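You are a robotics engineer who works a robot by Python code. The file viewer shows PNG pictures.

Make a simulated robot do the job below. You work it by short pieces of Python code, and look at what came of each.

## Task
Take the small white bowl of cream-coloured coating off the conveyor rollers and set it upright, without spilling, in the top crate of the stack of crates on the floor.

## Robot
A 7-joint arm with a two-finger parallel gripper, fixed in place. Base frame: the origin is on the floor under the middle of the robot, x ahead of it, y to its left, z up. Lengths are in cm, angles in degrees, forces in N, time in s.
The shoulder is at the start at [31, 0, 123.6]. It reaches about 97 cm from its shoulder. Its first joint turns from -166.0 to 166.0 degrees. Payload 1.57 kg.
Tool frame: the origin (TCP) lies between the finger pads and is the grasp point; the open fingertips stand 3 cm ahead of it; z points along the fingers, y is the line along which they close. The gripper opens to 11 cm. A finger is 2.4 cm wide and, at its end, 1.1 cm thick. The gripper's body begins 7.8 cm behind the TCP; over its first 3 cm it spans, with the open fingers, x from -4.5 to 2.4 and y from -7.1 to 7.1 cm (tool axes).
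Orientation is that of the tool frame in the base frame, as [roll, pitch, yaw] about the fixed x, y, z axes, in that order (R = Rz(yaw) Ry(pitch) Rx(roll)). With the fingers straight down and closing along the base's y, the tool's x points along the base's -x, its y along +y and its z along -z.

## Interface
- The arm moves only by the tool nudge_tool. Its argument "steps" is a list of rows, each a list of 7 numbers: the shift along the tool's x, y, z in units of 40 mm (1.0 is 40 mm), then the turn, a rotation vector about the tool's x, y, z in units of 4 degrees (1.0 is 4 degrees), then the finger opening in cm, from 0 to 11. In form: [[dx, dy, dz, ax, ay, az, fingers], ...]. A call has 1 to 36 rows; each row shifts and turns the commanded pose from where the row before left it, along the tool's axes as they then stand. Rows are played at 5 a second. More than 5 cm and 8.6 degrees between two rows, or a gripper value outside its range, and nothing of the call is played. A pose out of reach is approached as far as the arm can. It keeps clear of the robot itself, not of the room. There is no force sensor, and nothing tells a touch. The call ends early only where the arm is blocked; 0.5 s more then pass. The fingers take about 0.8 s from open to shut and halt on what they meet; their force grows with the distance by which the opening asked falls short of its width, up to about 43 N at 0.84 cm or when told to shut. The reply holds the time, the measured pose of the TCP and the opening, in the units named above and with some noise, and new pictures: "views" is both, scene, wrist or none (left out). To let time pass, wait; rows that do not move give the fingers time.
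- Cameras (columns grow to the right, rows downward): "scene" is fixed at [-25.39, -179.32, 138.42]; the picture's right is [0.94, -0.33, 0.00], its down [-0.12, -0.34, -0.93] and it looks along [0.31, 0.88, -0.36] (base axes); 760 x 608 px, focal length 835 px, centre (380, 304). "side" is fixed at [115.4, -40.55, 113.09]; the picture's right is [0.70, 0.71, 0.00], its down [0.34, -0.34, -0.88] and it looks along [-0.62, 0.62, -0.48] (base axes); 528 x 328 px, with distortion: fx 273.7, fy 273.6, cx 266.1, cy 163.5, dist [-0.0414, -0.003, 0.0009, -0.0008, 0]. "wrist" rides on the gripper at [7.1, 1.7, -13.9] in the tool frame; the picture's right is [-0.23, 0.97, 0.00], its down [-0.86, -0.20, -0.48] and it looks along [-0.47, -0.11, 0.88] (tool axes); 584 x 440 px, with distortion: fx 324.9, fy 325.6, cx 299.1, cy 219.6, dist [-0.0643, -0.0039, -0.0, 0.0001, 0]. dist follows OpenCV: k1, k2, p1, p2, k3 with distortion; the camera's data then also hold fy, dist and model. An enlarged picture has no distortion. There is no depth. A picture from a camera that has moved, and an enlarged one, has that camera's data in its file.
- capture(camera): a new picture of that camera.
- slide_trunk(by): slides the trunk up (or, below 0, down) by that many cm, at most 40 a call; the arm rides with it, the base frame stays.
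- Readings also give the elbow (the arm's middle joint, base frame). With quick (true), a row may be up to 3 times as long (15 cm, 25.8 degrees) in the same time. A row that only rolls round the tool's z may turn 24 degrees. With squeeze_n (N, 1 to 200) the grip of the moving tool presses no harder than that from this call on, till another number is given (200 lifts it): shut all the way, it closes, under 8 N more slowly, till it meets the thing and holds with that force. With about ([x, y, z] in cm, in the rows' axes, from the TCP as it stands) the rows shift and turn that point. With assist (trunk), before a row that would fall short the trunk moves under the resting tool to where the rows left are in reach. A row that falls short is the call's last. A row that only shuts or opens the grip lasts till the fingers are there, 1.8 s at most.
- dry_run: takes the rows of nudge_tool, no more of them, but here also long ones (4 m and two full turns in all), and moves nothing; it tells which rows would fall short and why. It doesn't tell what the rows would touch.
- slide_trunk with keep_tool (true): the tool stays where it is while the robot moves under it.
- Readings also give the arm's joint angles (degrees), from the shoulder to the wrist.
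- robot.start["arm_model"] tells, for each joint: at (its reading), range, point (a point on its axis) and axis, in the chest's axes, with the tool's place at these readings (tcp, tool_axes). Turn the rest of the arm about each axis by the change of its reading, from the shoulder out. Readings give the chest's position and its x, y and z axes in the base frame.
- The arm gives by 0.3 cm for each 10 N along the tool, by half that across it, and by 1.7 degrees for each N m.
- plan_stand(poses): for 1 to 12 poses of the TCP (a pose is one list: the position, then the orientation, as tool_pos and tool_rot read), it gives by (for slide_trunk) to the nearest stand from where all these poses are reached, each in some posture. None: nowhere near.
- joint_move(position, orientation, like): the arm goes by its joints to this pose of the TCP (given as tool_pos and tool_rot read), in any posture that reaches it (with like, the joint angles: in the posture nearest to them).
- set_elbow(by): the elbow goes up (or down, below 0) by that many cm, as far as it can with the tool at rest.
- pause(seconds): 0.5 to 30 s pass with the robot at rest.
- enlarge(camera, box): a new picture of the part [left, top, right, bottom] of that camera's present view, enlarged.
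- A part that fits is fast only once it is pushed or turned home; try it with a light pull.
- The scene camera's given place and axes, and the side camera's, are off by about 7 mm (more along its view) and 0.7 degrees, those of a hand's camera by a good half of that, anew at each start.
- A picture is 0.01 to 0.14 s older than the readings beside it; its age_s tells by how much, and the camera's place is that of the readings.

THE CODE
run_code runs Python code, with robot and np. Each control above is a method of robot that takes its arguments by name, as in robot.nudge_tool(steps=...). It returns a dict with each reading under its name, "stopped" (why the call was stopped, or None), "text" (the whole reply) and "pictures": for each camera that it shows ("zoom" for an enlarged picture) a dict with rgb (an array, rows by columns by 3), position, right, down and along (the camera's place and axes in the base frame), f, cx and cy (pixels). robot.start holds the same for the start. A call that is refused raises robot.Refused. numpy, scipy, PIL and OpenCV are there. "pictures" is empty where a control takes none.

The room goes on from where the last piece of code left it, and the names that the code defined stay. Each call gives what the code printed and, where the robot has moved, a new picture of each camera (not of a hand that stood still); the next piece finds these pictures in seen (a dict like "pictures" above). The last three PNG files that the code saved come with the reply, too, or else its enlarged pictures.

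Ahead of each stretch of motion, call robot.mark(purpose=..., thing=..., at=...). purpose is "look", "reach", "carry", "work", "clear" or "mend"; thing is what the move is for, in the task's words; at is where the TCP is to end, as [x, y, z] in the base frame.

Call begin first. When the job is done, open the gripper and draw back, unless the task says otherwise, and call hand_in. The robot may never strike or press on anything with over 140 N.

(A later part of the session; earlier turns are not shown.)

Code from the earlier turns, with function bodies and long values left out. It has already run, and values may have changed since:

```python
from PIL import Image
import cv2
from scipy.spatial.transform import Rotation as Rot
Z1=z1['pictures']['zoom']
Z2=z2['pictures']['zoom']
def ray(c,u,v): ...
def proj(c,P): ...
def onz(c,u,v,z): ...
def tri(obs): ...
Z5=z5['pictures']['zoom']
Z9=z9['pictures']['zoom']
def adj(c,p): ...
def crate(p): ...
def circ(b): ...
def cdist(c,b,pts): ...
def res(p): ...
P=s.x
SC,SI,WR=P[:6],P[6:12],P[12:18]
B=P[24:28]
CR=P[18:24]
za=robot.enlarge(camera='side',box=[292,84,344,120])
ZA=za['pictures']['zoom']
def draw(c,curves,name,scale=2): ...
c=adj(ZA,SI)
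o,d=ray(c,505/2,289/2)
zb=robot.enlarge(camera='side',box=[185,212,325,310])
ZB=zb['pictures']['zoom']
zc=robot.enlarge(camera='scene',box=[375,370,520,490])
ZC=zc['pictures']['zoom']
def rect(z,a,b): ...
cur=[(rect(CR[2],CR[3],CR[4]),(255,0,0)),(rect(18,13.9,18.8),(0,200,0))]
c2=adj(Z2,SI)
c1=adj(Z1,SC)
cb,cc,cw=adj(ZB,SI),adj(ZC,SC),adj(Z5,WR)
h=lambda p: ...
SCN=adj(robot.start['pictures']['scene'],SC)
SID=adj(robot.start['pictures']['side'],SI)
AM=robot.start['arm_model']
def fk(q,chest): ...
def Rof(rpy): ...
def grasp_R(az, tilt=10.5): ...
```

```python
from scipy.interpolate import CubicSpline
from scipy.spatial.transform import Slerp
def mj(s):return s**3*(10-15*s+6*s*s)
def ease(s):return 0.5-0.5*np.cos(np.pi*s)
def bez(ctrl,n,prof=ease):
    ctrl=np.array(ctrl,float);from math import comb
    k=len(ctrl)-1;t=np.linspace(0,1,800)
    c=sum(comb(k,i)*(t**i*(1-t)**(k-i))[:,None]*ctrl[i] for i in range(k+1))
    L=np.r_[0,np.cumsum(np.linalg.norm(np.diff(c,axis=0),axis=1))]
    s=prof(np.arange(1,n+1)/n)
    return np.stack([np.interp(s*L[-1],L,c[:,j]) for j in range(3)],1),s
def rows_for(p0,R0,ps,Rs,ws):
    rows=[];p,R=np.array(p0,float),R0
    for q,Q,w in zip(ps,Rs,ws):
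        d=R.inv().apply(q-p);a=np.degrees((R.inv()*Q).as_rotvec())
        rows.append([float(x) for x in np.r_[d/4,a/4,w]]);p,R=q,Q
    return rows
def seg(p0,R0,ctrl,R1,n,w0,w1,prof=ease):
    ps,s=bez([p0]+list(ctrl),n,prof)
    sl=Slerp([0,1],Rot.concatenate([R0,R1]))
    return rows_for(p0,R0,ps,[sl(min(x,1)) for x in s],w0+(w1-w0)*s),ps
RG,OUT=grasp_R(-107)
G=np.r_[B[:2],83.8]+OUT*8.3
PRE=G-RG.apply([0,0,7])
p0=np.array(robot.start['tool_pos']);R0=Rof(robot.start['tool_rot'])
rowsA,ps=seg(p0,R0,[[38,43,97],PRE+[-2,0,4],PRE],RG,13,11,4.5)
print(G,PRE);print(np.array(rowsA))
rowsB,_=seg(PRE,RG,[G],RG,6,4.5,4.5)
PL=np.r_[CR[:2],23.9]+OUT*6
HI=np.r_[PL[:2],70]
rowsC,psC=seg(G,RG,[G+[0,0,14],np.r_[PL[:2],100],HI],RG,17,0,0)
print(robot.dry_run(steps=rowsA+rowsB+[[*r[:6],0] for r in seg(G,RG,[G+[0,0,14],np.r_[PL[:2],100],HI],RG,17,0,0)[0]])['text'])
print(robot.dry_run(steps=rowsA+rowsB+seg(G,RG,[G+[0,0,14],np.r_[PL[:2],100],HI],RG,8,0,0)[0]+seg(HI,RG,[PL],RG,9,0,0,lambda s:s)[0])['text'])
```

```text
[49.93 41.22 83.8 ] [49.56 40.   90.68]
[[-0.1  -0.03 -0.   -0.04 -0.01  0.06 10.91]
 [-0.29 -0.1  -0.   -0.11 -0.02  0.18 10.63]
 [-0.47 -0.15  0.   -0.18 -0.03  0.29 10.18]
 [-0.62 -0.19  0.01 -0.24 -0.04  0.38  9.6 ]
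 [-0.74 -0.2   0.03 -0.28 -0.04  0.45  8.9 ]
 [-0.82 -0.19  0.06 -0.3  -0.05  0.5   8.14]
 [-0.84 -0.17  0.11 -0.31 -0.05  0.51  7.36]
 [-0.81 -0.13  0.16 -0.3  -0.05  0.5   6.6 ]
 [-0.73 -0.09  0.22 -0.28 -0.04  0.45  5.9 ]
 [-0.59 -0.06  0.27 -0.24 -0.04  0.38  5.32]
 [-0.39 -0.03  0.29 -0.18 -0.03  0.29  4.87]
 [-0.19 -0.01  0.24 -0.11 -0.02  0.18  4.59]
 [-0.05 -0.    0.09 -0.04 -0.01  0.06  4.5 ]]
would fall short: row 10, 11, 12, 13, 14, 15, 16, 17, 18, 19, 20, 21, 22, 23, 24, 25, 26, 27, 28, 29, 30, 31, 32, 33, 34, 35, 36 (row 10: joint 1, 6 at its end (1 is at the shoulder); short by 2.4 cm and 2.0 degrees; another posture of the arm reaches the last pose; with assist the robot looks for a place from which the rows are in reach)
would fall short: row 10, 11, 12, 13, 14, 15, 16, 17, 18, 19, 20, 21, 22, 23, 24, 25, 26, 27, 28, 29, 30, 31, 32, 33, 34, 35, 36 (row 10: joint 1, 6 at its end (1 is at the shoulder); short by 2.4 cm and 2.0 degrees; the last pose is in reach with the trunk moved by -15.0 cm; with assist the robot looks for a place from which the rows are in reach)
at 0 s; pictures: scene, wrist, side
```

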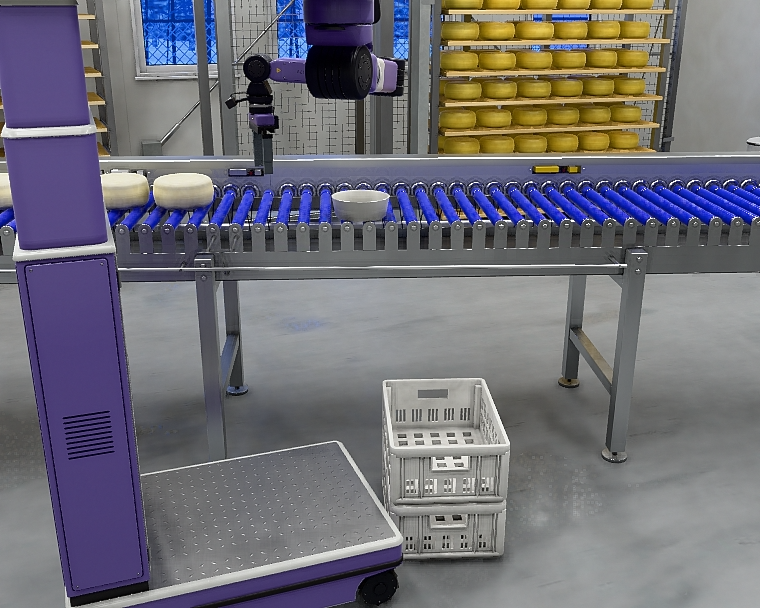

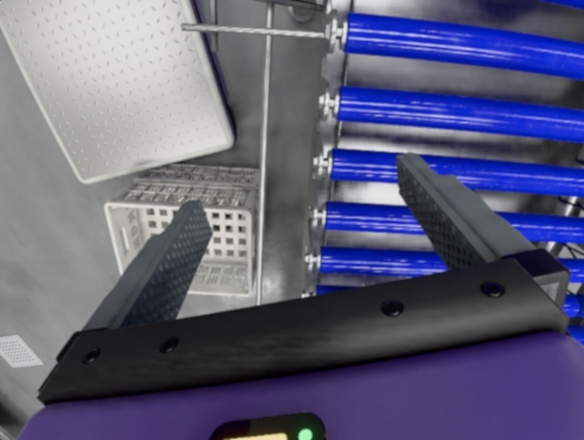

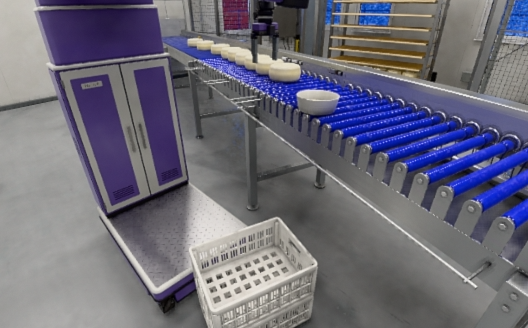

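```python
LO=np.array([r[0] for r in AM['range']]);HIq=np.array([r[1] for r in AM['range']])
CH=np.array(robot.start['chest position'])
AX=[np.array(a)/np.linalg.norm(a) for a in AM['axis']];PT=[np.array(p) for p in AM['point']]
def fkj(q,chest):
    R=np.eye(3);t=np.zeros(3);pts=[];axs=[]
    for i in range(7):
        a=AX[i];p=PT[i];pts.append(R@p+t+chest);axs.append(R@a)
        th=np.radians(q[i]-AM['at'][i]);K=np.array([[0,-a[2],a[1]],[a[2],0,-a[0]],[-a[1],a[0],0]])
        Ri=np.eye(3)+np.sin(th)*K+(1-np.cos(th))*K@K
        t=t+R@(p-Ri@p);R=R@Ri
    x=R@np.array(AM['tcp'])+t+chest;Rt=R@np.array(AM['tool_axes']).T
    pts=np.array(pts);axs=np.array(axs)
    J=np.vstack([np.cross(axs,x-pts).T,axs.T*20])*np.pi/180
    return x,Rt,pts,J
def ik(p,R,q0,chest,fix=None,lim=True,it=60):
    q=np.array(q0,float);Rm=R.as_matrix()
    for _ in range(it):
        x,Rt,pts,J=fkj(q,chest)
        e=np.r_[p-x,Rot.from_matrix(Rm@Rt.T).as_rotvec()*20]
        if np.linalg.norm(e)<0.02:break
        if fix is not None:J[:,fix]=0
        dq=J.T@np.linalg.solve(J@J.T+1e-4*np.eye(6),e);dq*=min(1,15/np.abs(dq).max());q+=dq
        if lim:q=np.clip(q,LO,HIq)
    return q,np.linalg.norm(e),pts
rng=np.random.default_rng(0)
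def sols(p,R,chest,n=150):
    S=[]
    for _ in range(n):
        q,e,pts=ik(p,R,rng.uniform(LO,HIq),chest)
        if e<0.03:S.append(np.r_[q,pts[3],np.minimum(q-LO,HIq-q).min()])
    S=np.array(S);return S
np.set_printoptions(precision=0,suppress=True,linewidth=160)
for dz in (0,15):
    S=sols(G,RG,CH+[0,0,dz]);S=S[S[:,4]<180];S=S[np.argsort(S[:,0])]
    print('trunk',dz);print(S[::2])
```

```text
trunk 0
[[-124.   61.   97.  118.  -52.  -93.   25.   15.   30.  105.   22.]
 [-123.   69.  102.  118.  -56.  -87.   20.   15.   32.  109.   28.]
 [-122.   70.  102.  118.  -57.  -85.   19.   15.   32.  110.   29.]
 [-120.   79.  108.  118.  -61.  -77.   14.   16.   34.  115.   29.]
 [-120.   32.   71.  118.  -29. -115.   50.   23.   20.   92.    0.]
 [-119.   83.  111.  118.  -63.  -73.   11.   16.   35.  117.   29.]
 [-110.   99.  125.  118.  -69.  -54.    2.   21.   37.  128.   22.]
 [ -93.  115.  147.  118.  108.   30.  169.   31.   36.  137.    0.]
 [ -36.  115. -147.  118. -108.   27.   -6.   59.   23.  137.    0.]
 [ -34.  114. -144.  118.   72.  -29.  172.   60.   22.  136.    0.]
 [ -14.   91. -117.  118. -113.   61.  -24.   67.   13.  122.   29.]
 [ -11.   30.  -69.  118. -150.  115.  -68.   50.    7.   91.    0.]
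 [  -6.   70. -102.  118. -122.   83.  -36.   66.    8.  110.   29.]
 [  -5.   62.  -97.  118. -126.   90.  -41.   64.    7.  105.   25.]
 [  -4.   56.  -93.  118.   51.  -96.  135.   62.    6.  102.   19.]
 [  58.  -72.  -76.  118.  122.   83. -162.   15.   33.  111.   10.]
 [  59.  -75.  -74.  118.  121.   81. -164.   15.   33.  113.    8.]
 [  62.  -84.  -68.  118.  -63.  -71.   11.   16.   35.  118.    0.]
 [  62.  -84.  -68.  118.  -63.  -71.   11.   16.   35.  118.    0.]
 [  62.  -84.  -68.  118.  117.   71. -169.   16.   35.  118.    0.]
 [  62.  -84.  -68.  118.  117.   71. -169.   16.   35.  118.    0.]]
trunk 15
[[-131.   24.   87.  102.  161.   94. -123.   23.   15.  104.    3.]
 [-129.   18.   79.  102.  -13.  -96.   64.   26.   12.  102.   19.]
 [-125.   53.  109.  102.  -40.  -77.   29.   17.   26.  114.   38.]
 [-122.   60.  114.  102.  -44.  -72.   23.   17.   29.  118.   33.]
 [-115.   70.  123.  102.  -50.  -62.   13.   19.   33.  124.   24.]
 [ -99.   88.  142.  102.  124.   40.  172.   27.   38.  134.    0.]
 [ -99.   88.  142.  102.  124.   40.  172.   27.   38.  134.    0.]
 [ -96.    7.   35.  102.   -2.  -97.   78.   32.    8.  101.   18.]
 [ -94.   91.  147.  102.  -56.  -36.  -13.   30.   38.  136.    0.]
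 [ -94.   91.  147.  102.  -56.  -36.  -13.   30.   38.  136.    0.]
 [ -94.   91.  147.  102.  -56.  -36.  -13.   30.   38.  136.    0.]
 [ -94.   91.  147.  102.  124.   36.  167.   30.   38.  136.    0.]
 [ -89.    6.   27.  102.   -1.  -97.   79.   33.    8.  101.   18.]
 [ -34.   91. -147.  102. -125.   32.   -3.   61.   23.  136.    0.]
 [ -34.   91. -146.  102. -124.   33.   -4.   62.   23.  136.    1.]
 [ -31.   89. -143.  102.   56.  -36.  172.   62.   22.  135.    0.]
 [ -24.    8.  -45.  102.    6.  -97.   87.   37.    6.  101.   18.]
 [ -22.   81. -133.  102.   55.  -47.  161.   64.   16.  130.   11.]
 [ -13.   70. -122.  102.   51.  -59.  150.   64.   11.  124.   22.]
 [  -9.   63. -117.  102. -132.   66.  -37.   63.    9.  120.   30.]
 [  -4.   54. -110.  102.   43.  -74.  135.   61.    6.  115.   37.]
 [  -0.   17.  -78.  102. -164.   95.  -81.   43.    4.  102.    0.]
 [   0.   41. -101.  102. -145.   83.  -57.   56.    4.  109.   19.]
 [   2.   34.  -96.  102. -150.   87.  -63.   52.    3.  107.   14.]
 [  50.  -21.  -97.  102.  164.   95. -120.   25.   13.  103.    0.]
 [  53.  -15. -106.  102.  -11.  -96.   67.   27.   11.  102.   19.]
 [  64.  -69.  -59.  102.  -49.  -64.   14.   18.   33.  123.   15.]
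 [  70.   -9. -129.  102.   -4.  -97.   75.   31.    9.  101.   18.]
 [  76.  -84.  -43.  102.  -55.  -46.   -2.   25.   37.  132.    0.]
 [  77.   -7. -137.  102.   -3.  -97.   76.   32.    8.  101.   10.]
 [ 159.  -79.   49.  102.   55.  -49.  159.   65.   16.  129.    5.]
 [ 164.   -9.  126.  102.    8.  -97.   89.   38.    5.  101.    0.]]
at 0 s; pictures: none, as the robot has not moved
```

```python
from scipy.optimize import minimize
def best(p,R,q0,chest):
    # posture near q0 with the largest joint margin
    q=np.array(q0,float)
    for _ in range(40):
        q,e,pts=ik(p,R,q,chest,lim=False,it=10)
        J=fkj(q,chest)[3];n=np.linalg.svd(J)[2][-1]
        m=lambda q:np.minimum(q-LO,HIq-q).min()
        c=[(m(q+n*s),s) for s in(-2,-.7,-.2,0,.2,.7,2)];s=max(c)[1]
        if s==0:break
        q=q+n*s
    q,e,pts=ik(p,R,q,chest,lim=False)
    return q,np.minimum(q-LO,HIq-q).min(),pts
np.set_printoptions(precision=1,suppress=True,linewidth=160)
ch=CH+[0,0,19.9]
q=np.array([159,-79,49,102,-125,49,-21.])
for p in (PRE+[0,0,3],PRE,G,G+[0,0,3]):
    q,m,pts=best(p,RG,q,ch);print(p,q,round(m,1),pts[3])
dirv=(PL-G)[:2];Ltot=np.linalg.norm(dirv);dirv/=Ltot;print(Ltot)
for z in(87,84,80,75):
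    qq=q.copy();print('z',z)
    for s in np.arange(0,Ltot+1,5):
        p=np.r_[G[:2]+dirv*s,z];qq,m,pts=best(p,RG,qq,ch);print('  ',s,qq,round(m,1),pts[3])
```

```text
[49.6 40.  93.7] [ 163.2  -83.1   52.4  110.5 -123.9   54.1  -20.4] 0.8 [ 66.   13.8 136.6]
[49.6 40.  90.7] [ 161.3  -81.3   49.3  106.9 -126.    51.   -19.2] 2.7 [ 65.4  14.7 135.2]
[49.9 41.2 83.8] [ 155.8  -75.9   44.3   94.9 -127.3   43.6  -19.3] 8.1 [ 63.   17.3 131.5]
[49.9 41.2 86.8] [ 158.   -78.1   46.9   99.4 -126.2   47.   -20.2] 5.9 [ 64.   16.4 133. ]
42.45302140604412
z 87
   0.0 [ 158.2  -78.2   47.1   99.7 -126.2   47.2  -20.3] 5.8 [ 64.1  16.3 133.1]
   5.0 [ 161.6  -81.6   41.   106.3 -132.1   44.2  -13.6] 2.4 [ 65.6  14.2 135.1]
   10.0 [ 164.7  -84.7   35.   111.9 -139.4   41.5   -6.9] -0.7 [ 66.7  12.1 136.8]
   15.0 [ 167.4  -87.4   28.7  116.4 -148.2   39.     0.3] -3.4 [ 67.6  10.1 138.4]
   20.0 [ 169.8  -89.7   22.2  119.9 -158.4   37.     8.1] -5.8 [ 68.2   8.2 139.8]
   25.0 [ 171.7  -91.7   15.2  122.3 -170.    35.5   16.8] -7.7 [ 68.6   6.5 140.9]
   30.0 [ 177.7  -92.3   11.1  123.5 -177.7   34.7   17.5] -13.7 [ 69.1   2.3 141.2]
   35.0 [ 184.5  -93.     7.7  123.6 -184.6   32.9   16.6] -20.6 [ 69.1  -2.5 141.7]
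   40.0 [ 191.4  -94.1    4.7  122.4 -191.3   29.9   15.8] -27.4 [ 68.6  -7.3 142.4]
z 84
   0.0 [ 156.   -76.    44.5   95.2 -127.3   43.9  -19.4] 8.0 [ 63.1  17.3 131.6]
   5.0 [ 159.3  -79.3   38.3  101.8 -133.9   41.1  -11.8] 4.7 [ 64.6  15.3 133.4]
   10.0 [ 162.1  -82.1   32.1  107.4 -142.    38.7   -4. ] 1.9 [ 65.9  13.4 135.1]
   15.0 [ 164.6  -84.6   25.8  111.9 -151.6   36.7    4.4] -0.6 [ 66.8  11.6 136.5]
   20.0 [ 166.6  -86.6   19.2  115.3 -162.5   35.2   13.6] -2.6 [ 67.5  10.  137.6]
   25.0 [ 171.4  -87.4   14.5  117.6 -171.3   34.9   17.1] -7.4 [ 68.3   6.7 138.1]
   30.0 [ 178.1  -87.9   11.   118.8 -178.    34.2   16.5] -14.1 [ 68.9   2.  138.3]
   35.0 [ 184.8  -88.7    7.6  118.8 -184.8   32.4   16. ] -20.8 [ 68.9  -2.7 138.8]
   40.0 [ 191.5  -89.7    4.7  117.7 -191.6   29.5   15.6] -27.6 [ 68.3  -7.3 139.5]
z 80
   0.0 [ 152.8  -72.9   41.3   88.5 -128.1   39.3  -18.4] 11.1 [ 61.5  18.5 129.5]
   5.0 [ 155.9  -75.9   34.8   95.2 -135.9   36.7   -9.3] 8.1 [ 63.1  16.8 131.2]
   10.0 [ 158.5  -78.5   28.5  100.8 -145.2   34.7    0.2] 5.5 [ 64.4  15.2 132.6]
   15.0 [ 160.6  -80.7   22.1  105.2 -155.9   33.4   10.4] 3.3 [ 65.4  13.7 133.8]
   20.0 [ 165.1  -81.5   17.5  108.6 -165.    33.5   15.5] -1.1 [ 66.6  10.7 134.2]
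   25.0 [ 171.8  -81.7   14.3  110.8 -171.8   33.8   15.6] -7.8 [ 67.6   6.2 134.3]
   30.0 [ 178.5  -82.2   10.9  112.  -178.5   33.    15.5] -14.5 [ 68.2   1.7 134.6]
   35.0 [ 185.2  -83.     7.6  112.  -185.2   31.2   15.2] -21.2 [ 68.2  -2.9 135. ]
   40.0 [ 191.9  -84.     4.8  111.  -191.8   28.4   15. ] -27.9 [ 67.7  -7.4 135.7]
z 75
   0.0 [ 148.3  -68.4   37.6   78.8 -127.5   33.   -17.8] 15.6 [ 58.9  20.1 126.6]
   5.0 [ 151.3  -71.3   30.8   85.8 -137.3   30.8   -6.2] 12.7 [ 60.8  18.6 128.1]
   10.0 [ 153.6  -73.6   24.3   91.5 -148.8   29.4    6.2] 10.4 [ 62.1  17.3 129.4]
   15.0 [ 158.5  -74.4   20.2   96.  -158.5   30.1   12.5] 5.5 [ 63.7  14.4 129.7]
   20.0 [ 165.5  -74.3   17.5   99.3 -165.5   31.2   13.2] -1.5 [ 65.3  10.1 129.7]
   25.0 [ 172.4  -74.6   14.3  101.6 -172.3   31.4   13.7] -8.4 [ 66.3   5.7 129.8]
   30.0 [ 179.1  -75.1   10.9  102.7 -179.    30.5   14. ] -15.1 [ 66.8   1.3 130.1]
   35.0 [ 185.8  -75.9    7.8  102.8 -185.7   28.8   14.3] -21.8 [ 66.9  -3.1 130.5]
   40.0 [ 192.5  -76.8    5.1  101.7 -192.5   26.1   14.6] -28.5 [ 66.4  -7.5 131.1]
at 0 s; pictures: none, as the robot has not moved
```

```python
def grasp_R2(az,tilt=10.5):
    R,out=grasp_R(az,tilt);return R*Rot.from_euler('z',180,degrees=True),out
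RG,OUT=grasp_R2(73);print(RG.as_euler('xyz',degrees=True))
G=np.r_[B[:2],83.8]+OUT*8.3
q=np.array(AM['at'])
for p in (np.array([35,52,97.]),G-RG.apply([0,0,7]),G):
    q,m,pts=best(p,RG,q,CH);print(p,q,round(m,1),pts[3])
PL=np.r_[CR[:2],23.9]+OUT*6
print(G,PL)
nrm=np.array([0.275,0.961]);tng=np.array([0.961,-0.275])
print('G n,t',G[:2]@nrm,G[:2]@tng,'PL',PL[:2]@nrm,PL[:2]@tng)
qg=q.copy()
for T in (19.9,):
  for tt in (37,47,56,62):
    print('T',T,'t',tt)
    for z in (95,88,82,76,70,60):
        qq=np.array([150,-70,35,70,-90,25,-20.]);o=[]
        for n in (62,55,50,45,40,35,28):
            p=np.r_[n*nrm+tt*tng,z];qq,m,pts=best(p,RG,qq,CH+[0,0,T]);o.append(m)
        print('  z',z,np.array(o),qq)
```

```text
[-169.5    0.   163. ]
[35. 52. 97.] [136.1 -76.  101.9  89.6 -95.1 106.9 -30.2] 8.0 [ 55.2  28.5 115.1]
[55.2 58.3 90.7] [ 135.2  -73.1  109.7   51.6 -111.8  104.1  -69.8] 10.9 [ 54.6  28.6 113.7]
[54.8 57.1 83.8] [ 136.1  -67.7  107.1   51.7 -114.2   98.7  -70.3] 16.3 [ 54.2  27.4 110.2]
[54.8 57.1 83.8] [61.9 11.1 23.9]
G n,t 69.93303395218136 36.94536711573157 PL 27.67144125007912 56.41053122984298
T 19.9 t 37
  z 95 [15.3  7.7  3.8  0.7 -1.9 -4.  -5.9] [ 169.9  -89.9   36.6  134.6 -120.8   56.6  -11.2]
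  z 88 [19.6 11.7  7.9  5.1  2.8  1.1 -0.2] [ 164.2  -84.2   29.1  124.8 -126.2   49.7   -8.1]
  z 82 [25.6 16.1 12.3  9.5  7.4  6.   5.1] [ 158.8  -78.9   23.9  115.3 -129.1   43.2   -5.5]
  z 76 [  6.8 -32.9 -46.8 -57.5 -66.4 -73.8 -82.3] [ 121.6  -66.8  178.8  -80.3 -155.6   -3.6 -128.4]
  z 70 [23.5 29.1 24.7 21.1 18.8 17.6 17.4] [ 146.6  -66.6   15.3   92.2 -128.8   28.    -1. ]
  z 60 [ 18.2  18.2  18.2   8.3 -20.  -32.4 -43.7] [ 116.8  -42.   172.7  -41.7 -159.3   11.3 -115.6]
T 19.9 t 47
  z 95 [ 10.3   2.4  -1.8  -5.4  -8.5 -11.1 -14.1] [ 178.1  -98.1   32.2  128.4 -114.1   46.3  -29.7]
  z 88 [15.5  7.1  3.  -0.3 -3.  -5.1 -7.3] [ 171.3  -91.3   24.2  119.1 -119.5   39.5  -24.7]
  z 82 [23.3 12.2  8.   4.8  2.3  0.5 -1.1] [ 165.1  -85.    18.2  109.8 -122.4   32.8  -20.4]
  z 76 [  2.4 -24.2 -40.  -51.6 -60.8 -68.4 -76.9] [ 135.6  -68.3  173.7  -74.9 -158.1    3.  -138.7]
  z 70 [ -2.8   1.9 -21.2 -36.4 -47.1 -55.5 -64.4] [ 134.5  -59.3  172.1  -62.4 -158.3    6.8 -135.8]
  z 60 [20.8 19.3 17.7 15.6 23.  32.1 30.2] [ 133.8  -53.5   -7.9   58.9   29.1    4.7 -141.8]
T 19.9 t 56
  z 95 [  8.9  -0.1  -4.7  -8.6 -12.1 -15.1 -18.6] [ 182.6 -102.6   29.2  119.1 -102.3   39.2  -50.3]
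  z 88 [ 16.2   5.3   0.7  -3.1  -6.1  -8.6 -11.3] [ 175.3  -95.3   20.7  110.2 -106.1   31.6  -45.4]
  z 82 [10.9 11.4  6.3  2.6 -0.3 -2.5 -4.5] [ 168.5  -88.5   13.8  101.1 -106.6   24.1  -42.1]
  z 76 [  4.7  -2.5 -27.6 -41.2 -51.3 -59.4 -68.1] [ 145.   -69.1  169.1  -66.1 -159.7   12.1 -145.1]
  z 70 [ -0.4  -0.4  10.1 -22.9 -36.1 -45.5 -55.2] [ 144.9  -59.6  167.5  -53.2 -160.7   15.6 -141.3]
  z 60 [11.8  9.6  7.5  4.9  1.9 12.4 20.1] [ 143.9  -51.2  -14.1   45.5   22.5   15.4 -141.2]
T 19.9 t 62
  z 95 [ 10.9  -0.4  -5.4  -9.6 -13.2 -16.3 -20.1] [ 184.1 -104.1   27.   111.1  -91.4   36.   -66. ]
  z 88 [ 17.6   7.4   0.7  -5.1 -10.7 -16.  -22.3] [ 186.3   -4.9  151.3  102.5 -186.3  113.4 -143. ]
  z 82 [10.9 13.7  6.8  2.5 -0.7 -3.1 -5.4] [169.4 -89.4  10.5  93.4 -86.6  19.8 -64.7]
  z 76 [  5.5   5.5 -12.1 -30.4 -42.1 -50.9 -60.1] [ 150.5  -68.7  166.5  -58.1 -161.9   19.2 -147.1]
  z 70 [  1.    1.    1.   -3.1 -24.1 -35.5 -46.4] [ 151.7  -58.9  165.9  -44.4 -165.6   22.8 -141.9]
  z 60 [-4.4 -4.4 -4.4 -4.4 -4.4  0.1 -4. ] [ 158.5  -34.7  141.1   -2.  -152.5   40.2 -133.2]
at 0 s; pictures: none, as the robot has not moved
```

```python
def nt(n,t,z):return np.r_[n*nrm+t*tng,z]/np.r_[1,1,1]
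nrm=nrm/np.linalg.norm(nrm);tng=tng/np.linalg.norm(tng)
PRE=G-RG.apply([0,0,7])
def carry_pts(start,n,end):
    return bez([start,nt(48,35,89),nt(27,38,77),nt(end@np.r_[nrm,0],end@np.r_[tng,0]-2,end[2]+8),end],n)[0]
PLxy=nt(27.5,55.5,0)[:2];print(PLxy,PLxy-OUT[:2]*8.3)
rA,psA=seg(p0,R0,[[40,53,98],PRE+[-1,0.5,4],PRE],RG,8,11,4.5,lambda s:s)
rB,_=seg(PRE,RG,[G],RG,1,4.5,0)
for T in (8,10,12,15,19.9):
    ps=carry_pts(G+[0,0,T],24,np.r_[PLxy,58])
    rC=rows_for(G,RG,ps-[0,0,T],[RG]*24,[0]*24)
    rD=rows_for(ps[-1],RG,[ps[-1]-[0,0,6]],[RG],[0])
    print(T,robot.dry_run(steps=rA+rB+rC+rD)['text'])
    qq=qg.copy();o=[]
    for p in ps[::2]:
        qq,m,pts=best(p,RG,qq,CH+[0,0,T]);o.append(m)
    print(np.array(o),qq,pts[3])
    if T==12: print(np.c_[ps[:,:2]@nrm,ps[:,:2]@tng,ps[:,2]])
```

```text
[60.9 11.2] [58.5  3.2]
8 would fall short: row 20, 21, 22, 23, 24, 25, 26, 27, 28, 29, 30 (row 20: joint 1, 2 at its end (1 is at the shoulder); short by 3.1 cm and 0.0 degrees; another posture of the arm reaches the last pose; with assist the robot looks for a place from which the rows are in reach)
[ 16.3  16.6  15.5   7.8  -1.7 -11.7 -21.4 -23.2 -24.2 -24.4 -24.2 -24.1] [ 163.1    1.8  171.1   79.1 -188.1   84.6 -135.9] [33.2  1.4 93.3]
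10 would fall short: row 20, 21, 22, 23, 24, 25, 26, 27 (row 20: joint 1, 2 at its end (1 is at the shoulder); short by 1.0 cm and 0.0 degrees; another posture of the arm reaches the last pose; with assist the robot looks for a place from which the rows are in reach)
[ 16.3  16.7  15.7   8.1  -1.3  -9.9 -20.8 -23.1 -24.1 -24.3 -24.1 -23.9] [ 163.1    0.6  170.8   74.2 -187.9   80.9 -135.2] [34.   1.6 95.3]
12 would fall short: row 21, 22, 23 (row 21: joint 1, 2 at its end (1 is at the shoulder); short by 1.2 cm and 0.0 degrees; another posture of the arm reaches the last pose; with assist the robot looks for a place from which the rows are in reach)
[ 16.3  16.9  16.    8.5  -0.7  -7.9 -20.5 -22.9 -24.  -24.2 -24.  -23.2] [ 187.2   -1.   145.7   68.8 -187.2   77.2 -133.9] [35.   1.7 97.4]
[[69.7 36.9 95.7]
 [68.9 36.9 95.5]
 [67.6 36.8 95. ]
 [65.8 36.7 94.4]
 [63.5 36.6 93.6]
 [60.9 36.5 92.6]
 [57.9 36.5 91.4]
 [54.6 36.7 89.9]
 [51.1 37.  88.3]
 [47.5 37.5 86.4]
 [44.  38.3 84.2]
 [40.5 39.4 81.9]
 [37.4 40.8 79.3]
 [34.6 42.5 76.7]
 [32.2 44.5 74. ]
 [30.4 46.5 71.2]
 [29.1 48.6 68.6]
 [28.3 50.6 66.2]
 [27.8 52.3 63.9]
 [27.6 53.6 62. ]
 [27.5 54.6 60.3]
 [27.5 55.2 59.1]
 [27.5 55.4 58.3]
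 [27.5 55.5 58. ]]
15 every row is in reach
[ 16.3  17.1  16.4   9.1   0.4  -6.1 -20.4 -22.8 -23.8 -24.  -23.3 -20.9] [ 184.8   -4.4  144.8   59.7 -184.9   71.1 -131. ] [ 37.1   1.7 100.7]
19.9 would fall short: row 34 (row 34: the arm is stretched; short by 3.8 cm and 0.0 degrees; the last pose is in reach with the trunk moved by -10.0 cm; with assist the robot looks for a place from which the rows are in reach)
[ 16.4  17.5  17.2  10.5   2.9  -6.  -20.  -22.4 -23.5 -23.6 -18.5 -13.1] [ 177.1  -13.2  141.3   38.7 -177.1   58.  -124.5] [ 42.4   3.  107. ]
at 0 s; pictures: scene, wrist, side
```

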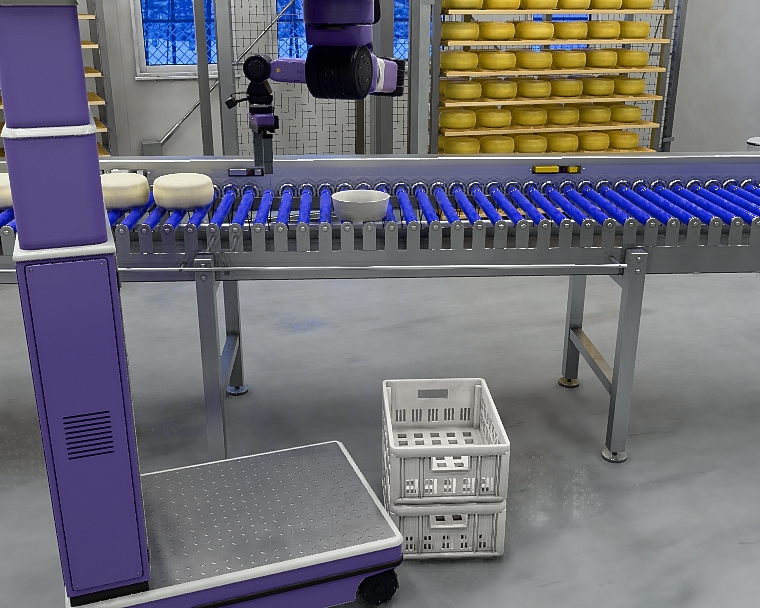

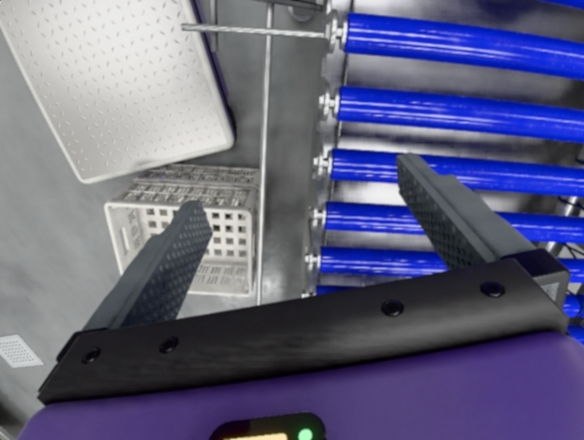

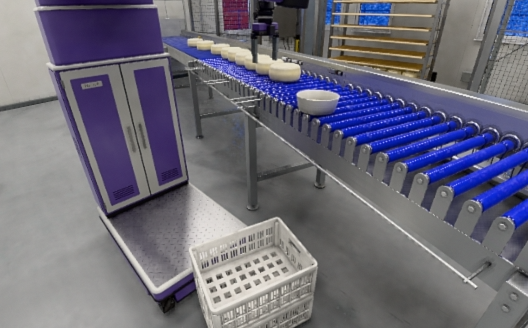

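```python
far=onz(adj(Z1,SC),120,232,77.5);print('far roller end n',far[:2]@nrm)
assert far[:2]@nrm>86
rA,psA=seg(p0,R0,[[40,53,98],PRE+[-1,0.5,4],PRE],RG,14,11,4.5)
print(np.linalg.norm(np.array(rA)[:,:3],axis=1).max()*4, robot.dry_run(steps=rA)['text'])
robot.mark(purpose='reach',thing='small white bowl',at=[float(x) for x in G])
r=robot.nudge_tool(steps=rA,views='both');print(r['text']);print(PRE)
cur_p,cur_R=PRE.copy(),RG
```

```text
far roller end n 99.83588508517848
3.875928623199281 every row is in reach
t: 3.9
tool_pos: [54.96, 58.07, 90.69]
tool_rot: [-169.6, 0.3, 163.0]
width: 4.49
joint angles: [137.7, -80.8, 92.6, 54.3, -95.0, 96.3, -66.2]
elbow: [56.35, 28.37, 117.33]
joints allow a turn about the tool's z of: [240.0, -100.0]
trunk travel left (down, up): [-41.1, 19.9]
chest position: [31.08, 0.16, 123.12]
chest axes: [[1.0, 0.0, -0.0006], [0.0, 1.0, -0.0013], [0.0006, 0.0013, 1.0]]
[55.2 58.3 90.7]
at 4 s; pictures: scene, wrist, side
```

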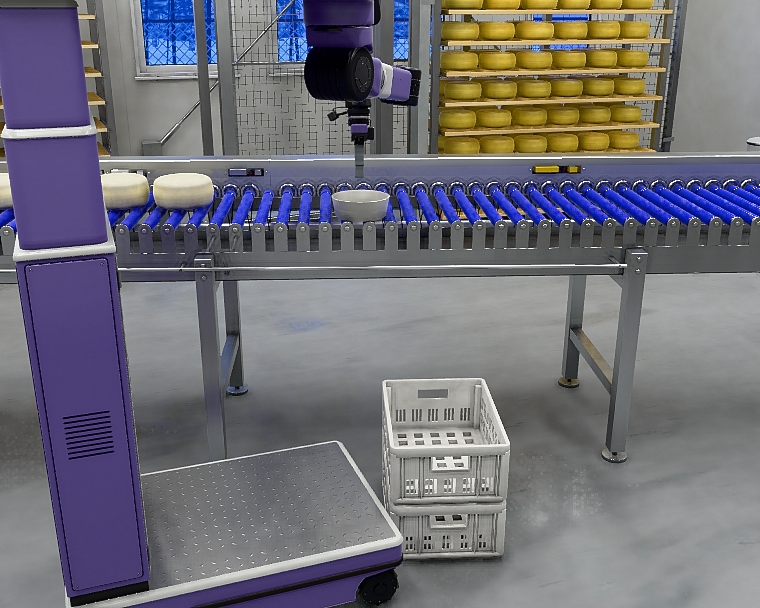

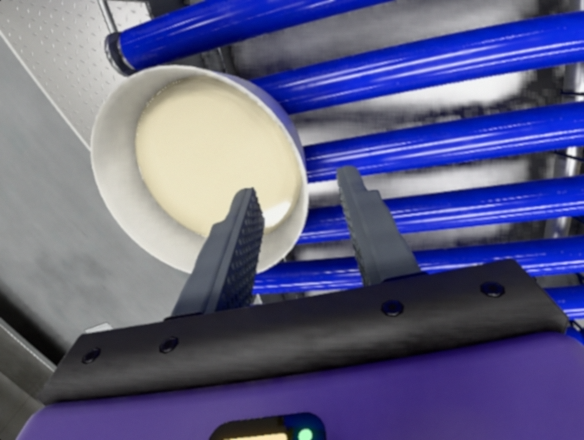

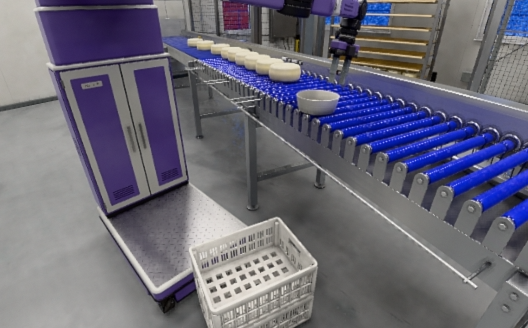

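```python
np.set_printoptions(precision=2,suppress=True,linewidth=160)
W1=seen['wrist']
tp1=np.array(r['tool_pos']);R1=Rof(r['tool_rot'])
def fing(p,R,w):
    return [(p+R.apply(np.array([[-.6,s*w/2,3],[.6,s*w/2,3],[.6,s*(w/2+1.1),3],[-.6,s*(w/2+1.1),3],[-.6,s*w/2,3]])),(255,255,0)) for s in(-1,1)]
zw=robot.enlarge(camera='wrist',box=[70,40,400,300]);ZW=zw['pictures']['zoom']
zs=robot.enlarge(camera='side',box=[285,50,370,120]);ZS=zs['pictures']['zoom']
cur=[(circ(B),(255,0,0)),(circ([B[0],B[1],80.05,7.45]),(0,160,0))]+fing(tp1,R1,4.5)
draw(ZW,cur,'a.png');draw(adj(ZS,SI),cur,'b.png')
```

```text
at 4 s; pictures: a.png, b.png
```

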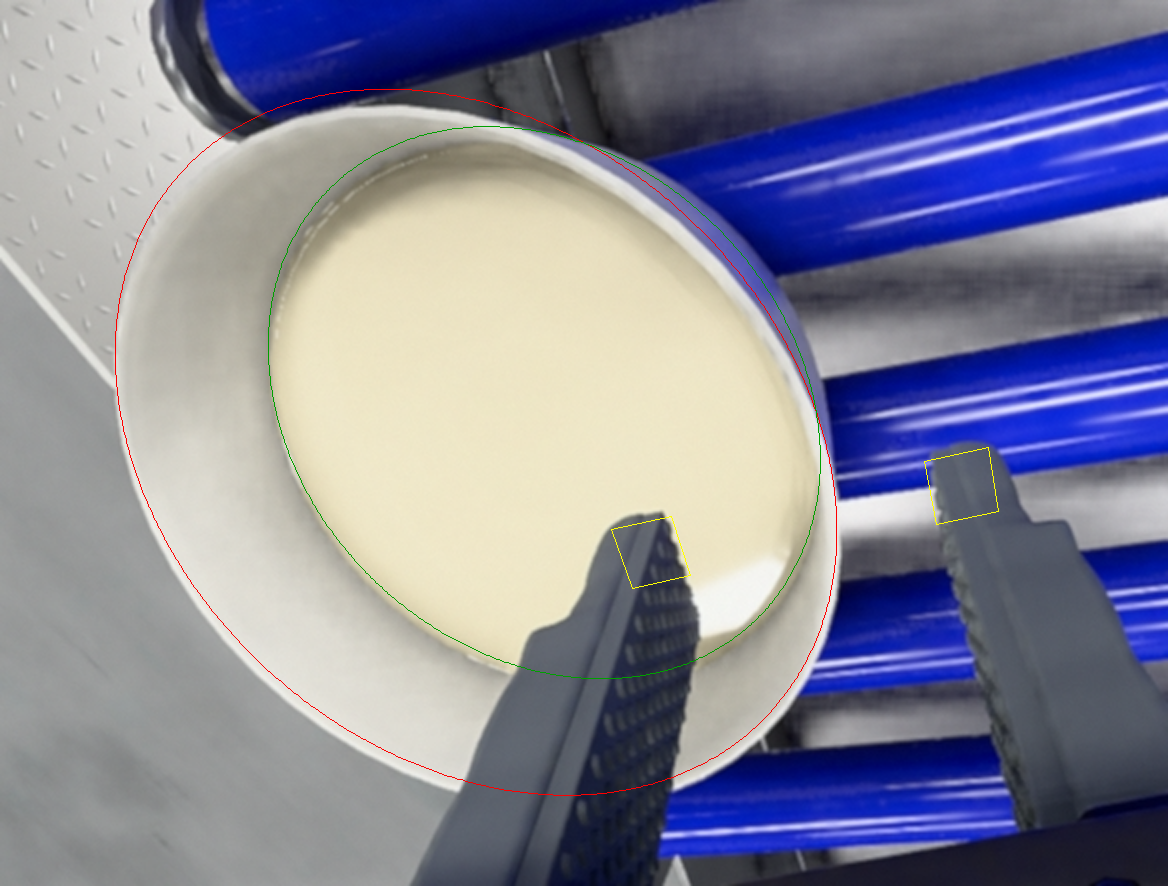

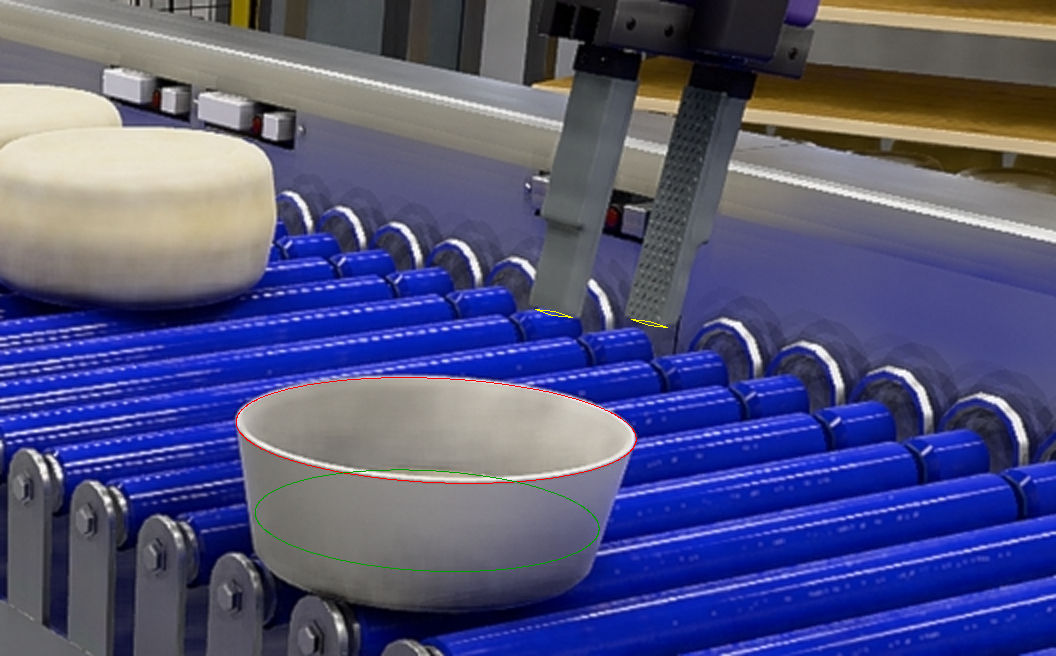

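```python
G2=G+np.array([0.15,-0.05,0.0])
rB,_=seg(tp1,RG,[G2],RG,6,4.5,3.0)
rB.append([0,0,0,0,0,0,0])
r=robot.nudge_tool(steps=rB,views='both');print(r['text']);print(G2)
zs=robot.enlarge(camera='side',box=[285,60,370,125]);ZS=zs['pictures']['zoom']
z1b=robot.enlarge(camera='scene',box=[310,160,410,240])
draw(adj(ZS,SI),[(circ(B),(255,0,0))],'a.png');draw(adj(z1b['pictures']['zoom'],SC),[(circ(B),(255,0,0))],'b.png',1)
```

```text
t: 6.1
tool_pos: [55.17, 57.15, 84.16]
tool_rot: [-169.1, -0.1, 163.3]
width: 0.46
joint angles: [137.1, -75.5, 90.7, 51.2, -97.7, 91.6, -68.6]
elbow: [55.58, 28.16, 114.01]
joints allow a turn about the tool's z of: [240.0, -100.0]
trunk travel left (down, up): [-41.1, 19.9]
chest position: [31.16, 0.14, 123.33]
chest axes: [[1.0, 0.0, -0.0006], [0.0, 1.0, -0.0013], [0.0006, 0.0013, 1.0]]
[54.93 57.04 83.8 ]
at 8 s; pictures: scene, wrist, side, a.png, b.png
```

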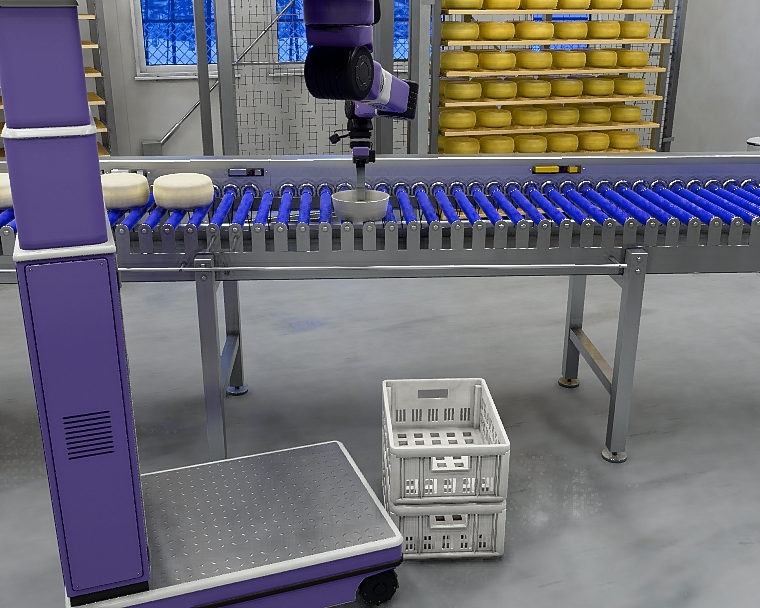

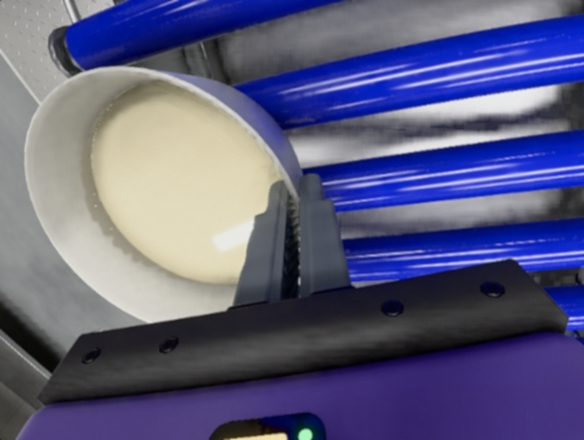

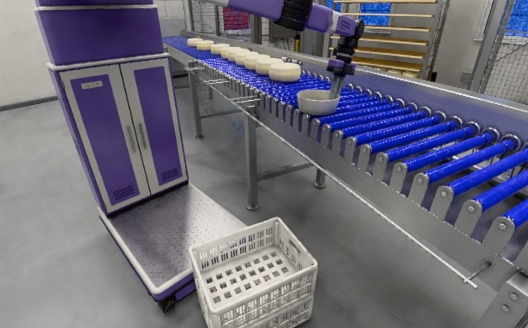

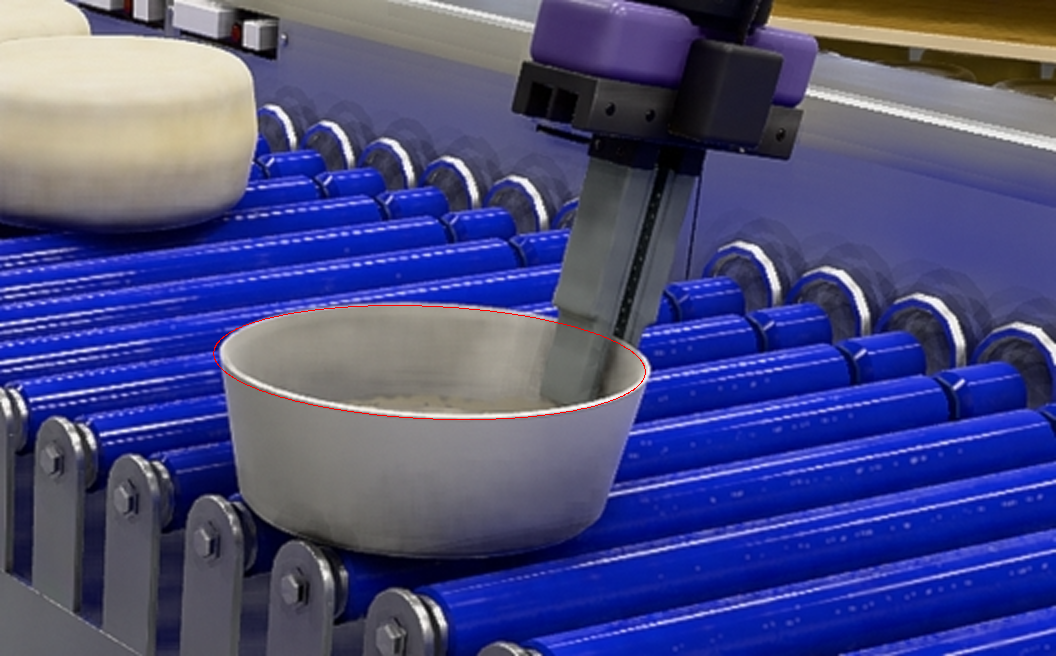

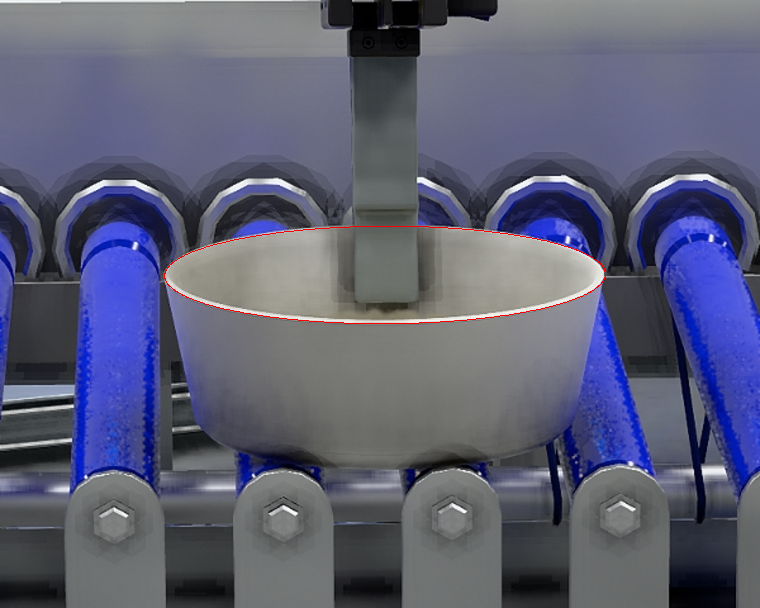

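```python
Wg=seen['wrist'];tpg=np.array(r['tool_pos']);Rg=Rof(r['tool_rot'])
ok={}
for T in (13,15,17):
    ps=carry_pts(tpg+[0,0,T],26,np.r_[PLxy,60])
    rC=rows_for(tpg,RG,ps-[0,0,T],[RG]*26,[0]*26)
    rD=rows_for(ps[-1],RG,[ps[-1]-[0,0,6]],[RG],[0])
    ok[T]=robot.dry_run(steps=rC+rD)['text'];print(T,ok[T])
assert 'every row' in ok[17]
robot.mark(purpose='carry',thing='small white bowl',at=[float(PLxy[0]),float(PLxy[1]),24.2])
r=robot.slide_trunk(by=17);print(r['text'])
zs=robot.enlarge(camera='side',box=[280,30,370,100]);ZS=zs['pictures']['zoom']
z1b=robot.enlarge(camera='scene',box=[310,105,410,185])
tp=np.array(r['tool_pos']);Bn=np.r_[B[:3]+[0.15,0.15,0]+tp-tpg,B[3]]
draw(adj(ZS,SI),[(circ(Bn),(255,0,0))],'a.png');draw(adj(z1b['pictures']['zoom'],SC),[(circ(Bn),(255,0,0))],'b.png',1)
```

```text
13 every row is in reach
15 every row is in reach
17 every row is in reach
t: 11.4
tool_pos: [55.09, 57.27, 100.86]
tool_rot: [-169.5, -0.1, 163.0]
width: 0.44
joint angles: [137.5, -75.5, 91.0, 52.1, -98.1, 91.7, -67.9]
elbow: [55.61, 27.85, 130.21]
trunk travel left (down, up): [-58.1, 2.9]
chest position: [31.09, 0.08, 139.81]
chest axes: [[1.0, 0.0, -0.0006], [0.0, 1.0, -0.0014], [0.0006, 0.0014, 1.0]]
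at 11 s; pictures: scene, wrist, side, a.png, b.png
```

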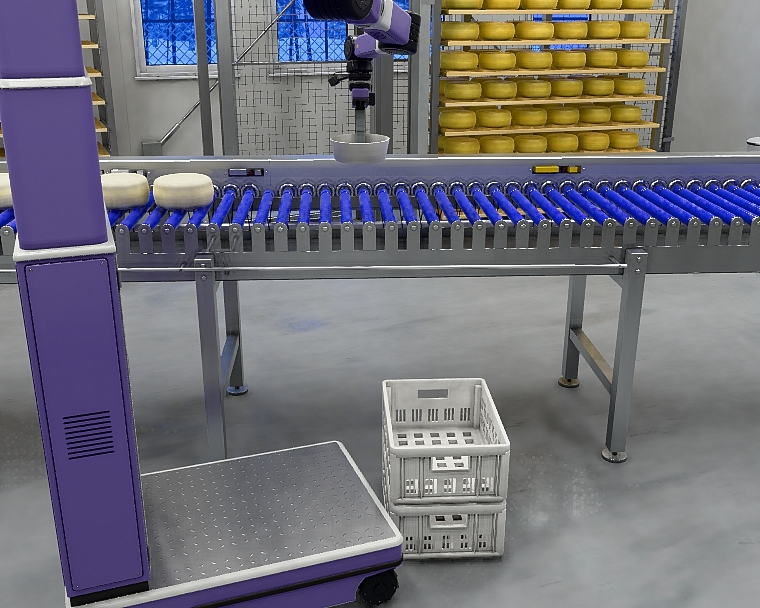

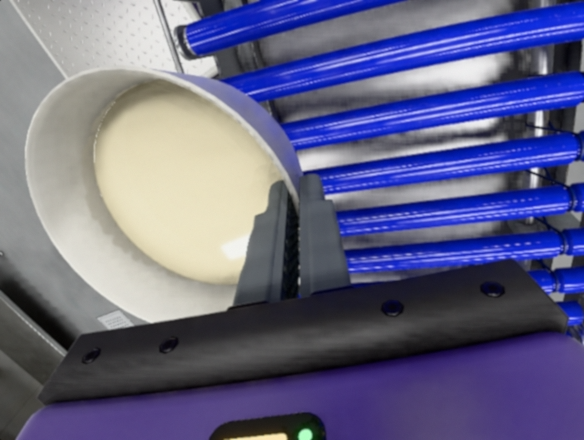

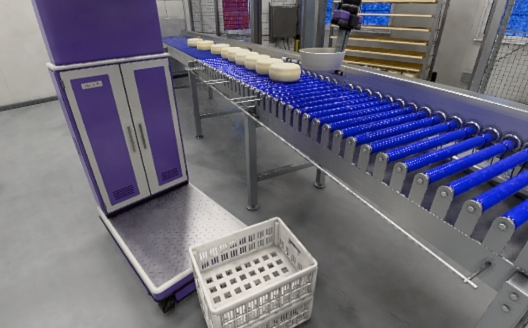

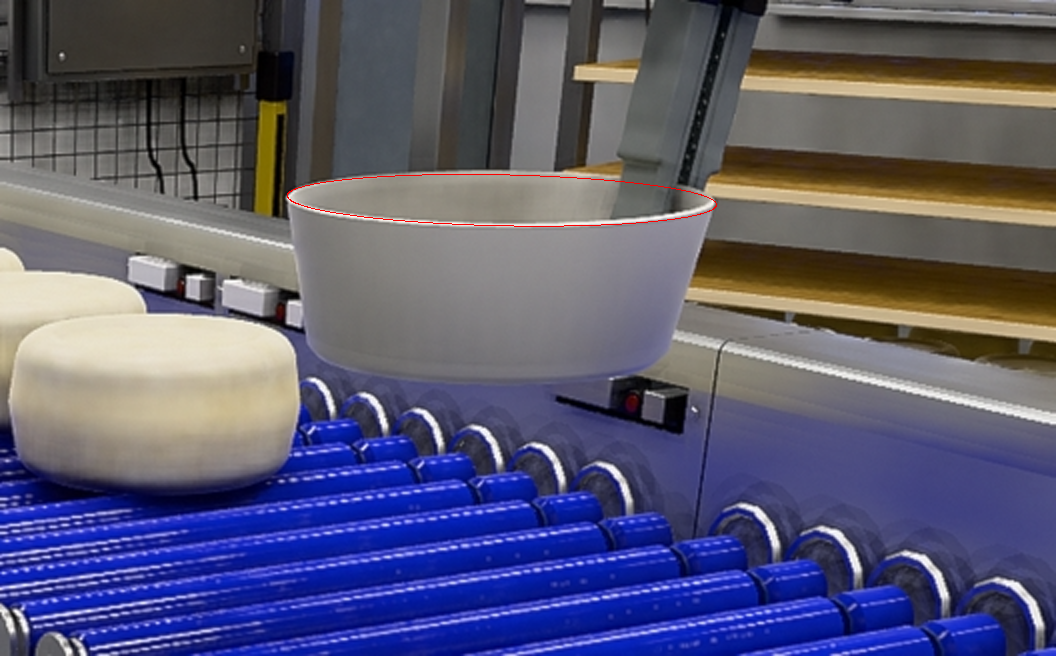

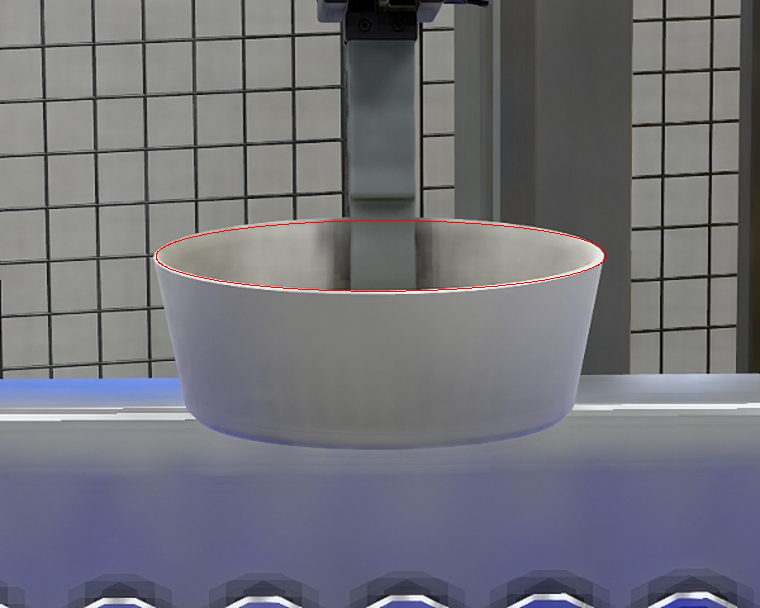

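```python
tp=np.array(r['tool_pos'])
END=np.r_[PLxy,61]
ps=carry_pts(tp,26,END)
print(np.c_[ps[:,:2]@nrm,ps[:,:2]@tng,ps[:,2]][8:22])
rC=rows_for(tp,RG,ps,[RG]*26,[0]*26)
d=robot.dry_run(steps=rC+rows_for(END,RG,[END-[0,0,6]],[RG],[0]))['text'];print(d,np.linalg.norm(np.array(rC)[:,:3],axis=1).max()*4)
assert 'every row' in d
r=robot.nudge_tool(steps=rC,views='both');print(r['text'],END)
```

```text
[[54.66 36.78 92.25]
 [51.52 37.04 90.38]
 [48.28 37.47 88.37]
 [45.02 38.12 86.24]
 [41.82 39.02 84.  ]
 [38.77 40.18 81.68]
 [35.97 41.63 79.29]
 [33.52 43.33 76.89]
 [31.49 45.23 74.51]
 [29.93 47.24 72.2 ]
 [28.83 49.22 70.  ]
 [28.13 51.06 67.95]
 [27.74 52.63 66.08]
 [27.57 53.86 64.42]]
every row is in reach 4.008029732863309
t: 16.9
tool_pos: [60.89, 10.96, 61.29]
tool_rot: [-169.4, -0.1, 163.0]
width: 0.44
joint angles: [159.3, -62.6, 5.7, 65.0, -74.9, 14.2, -69.5]
elbow: [60.91, 11.74, 119.3]
joints allow a turn about the tool's z of: [360.0, -110.0]
trunk travel left (down, up): [-57.5, 3.5]
chest position: [31.0, 0.03, 139.89]
chest axes: [[1.0, -0.0001, -0.0007], [0.0001, 1.0, -0.0005], [0.0007, 0.0005, 1.0]] [60.92 11.17 61.  ]
at 18 s; pictures: scene, wrist, side
```

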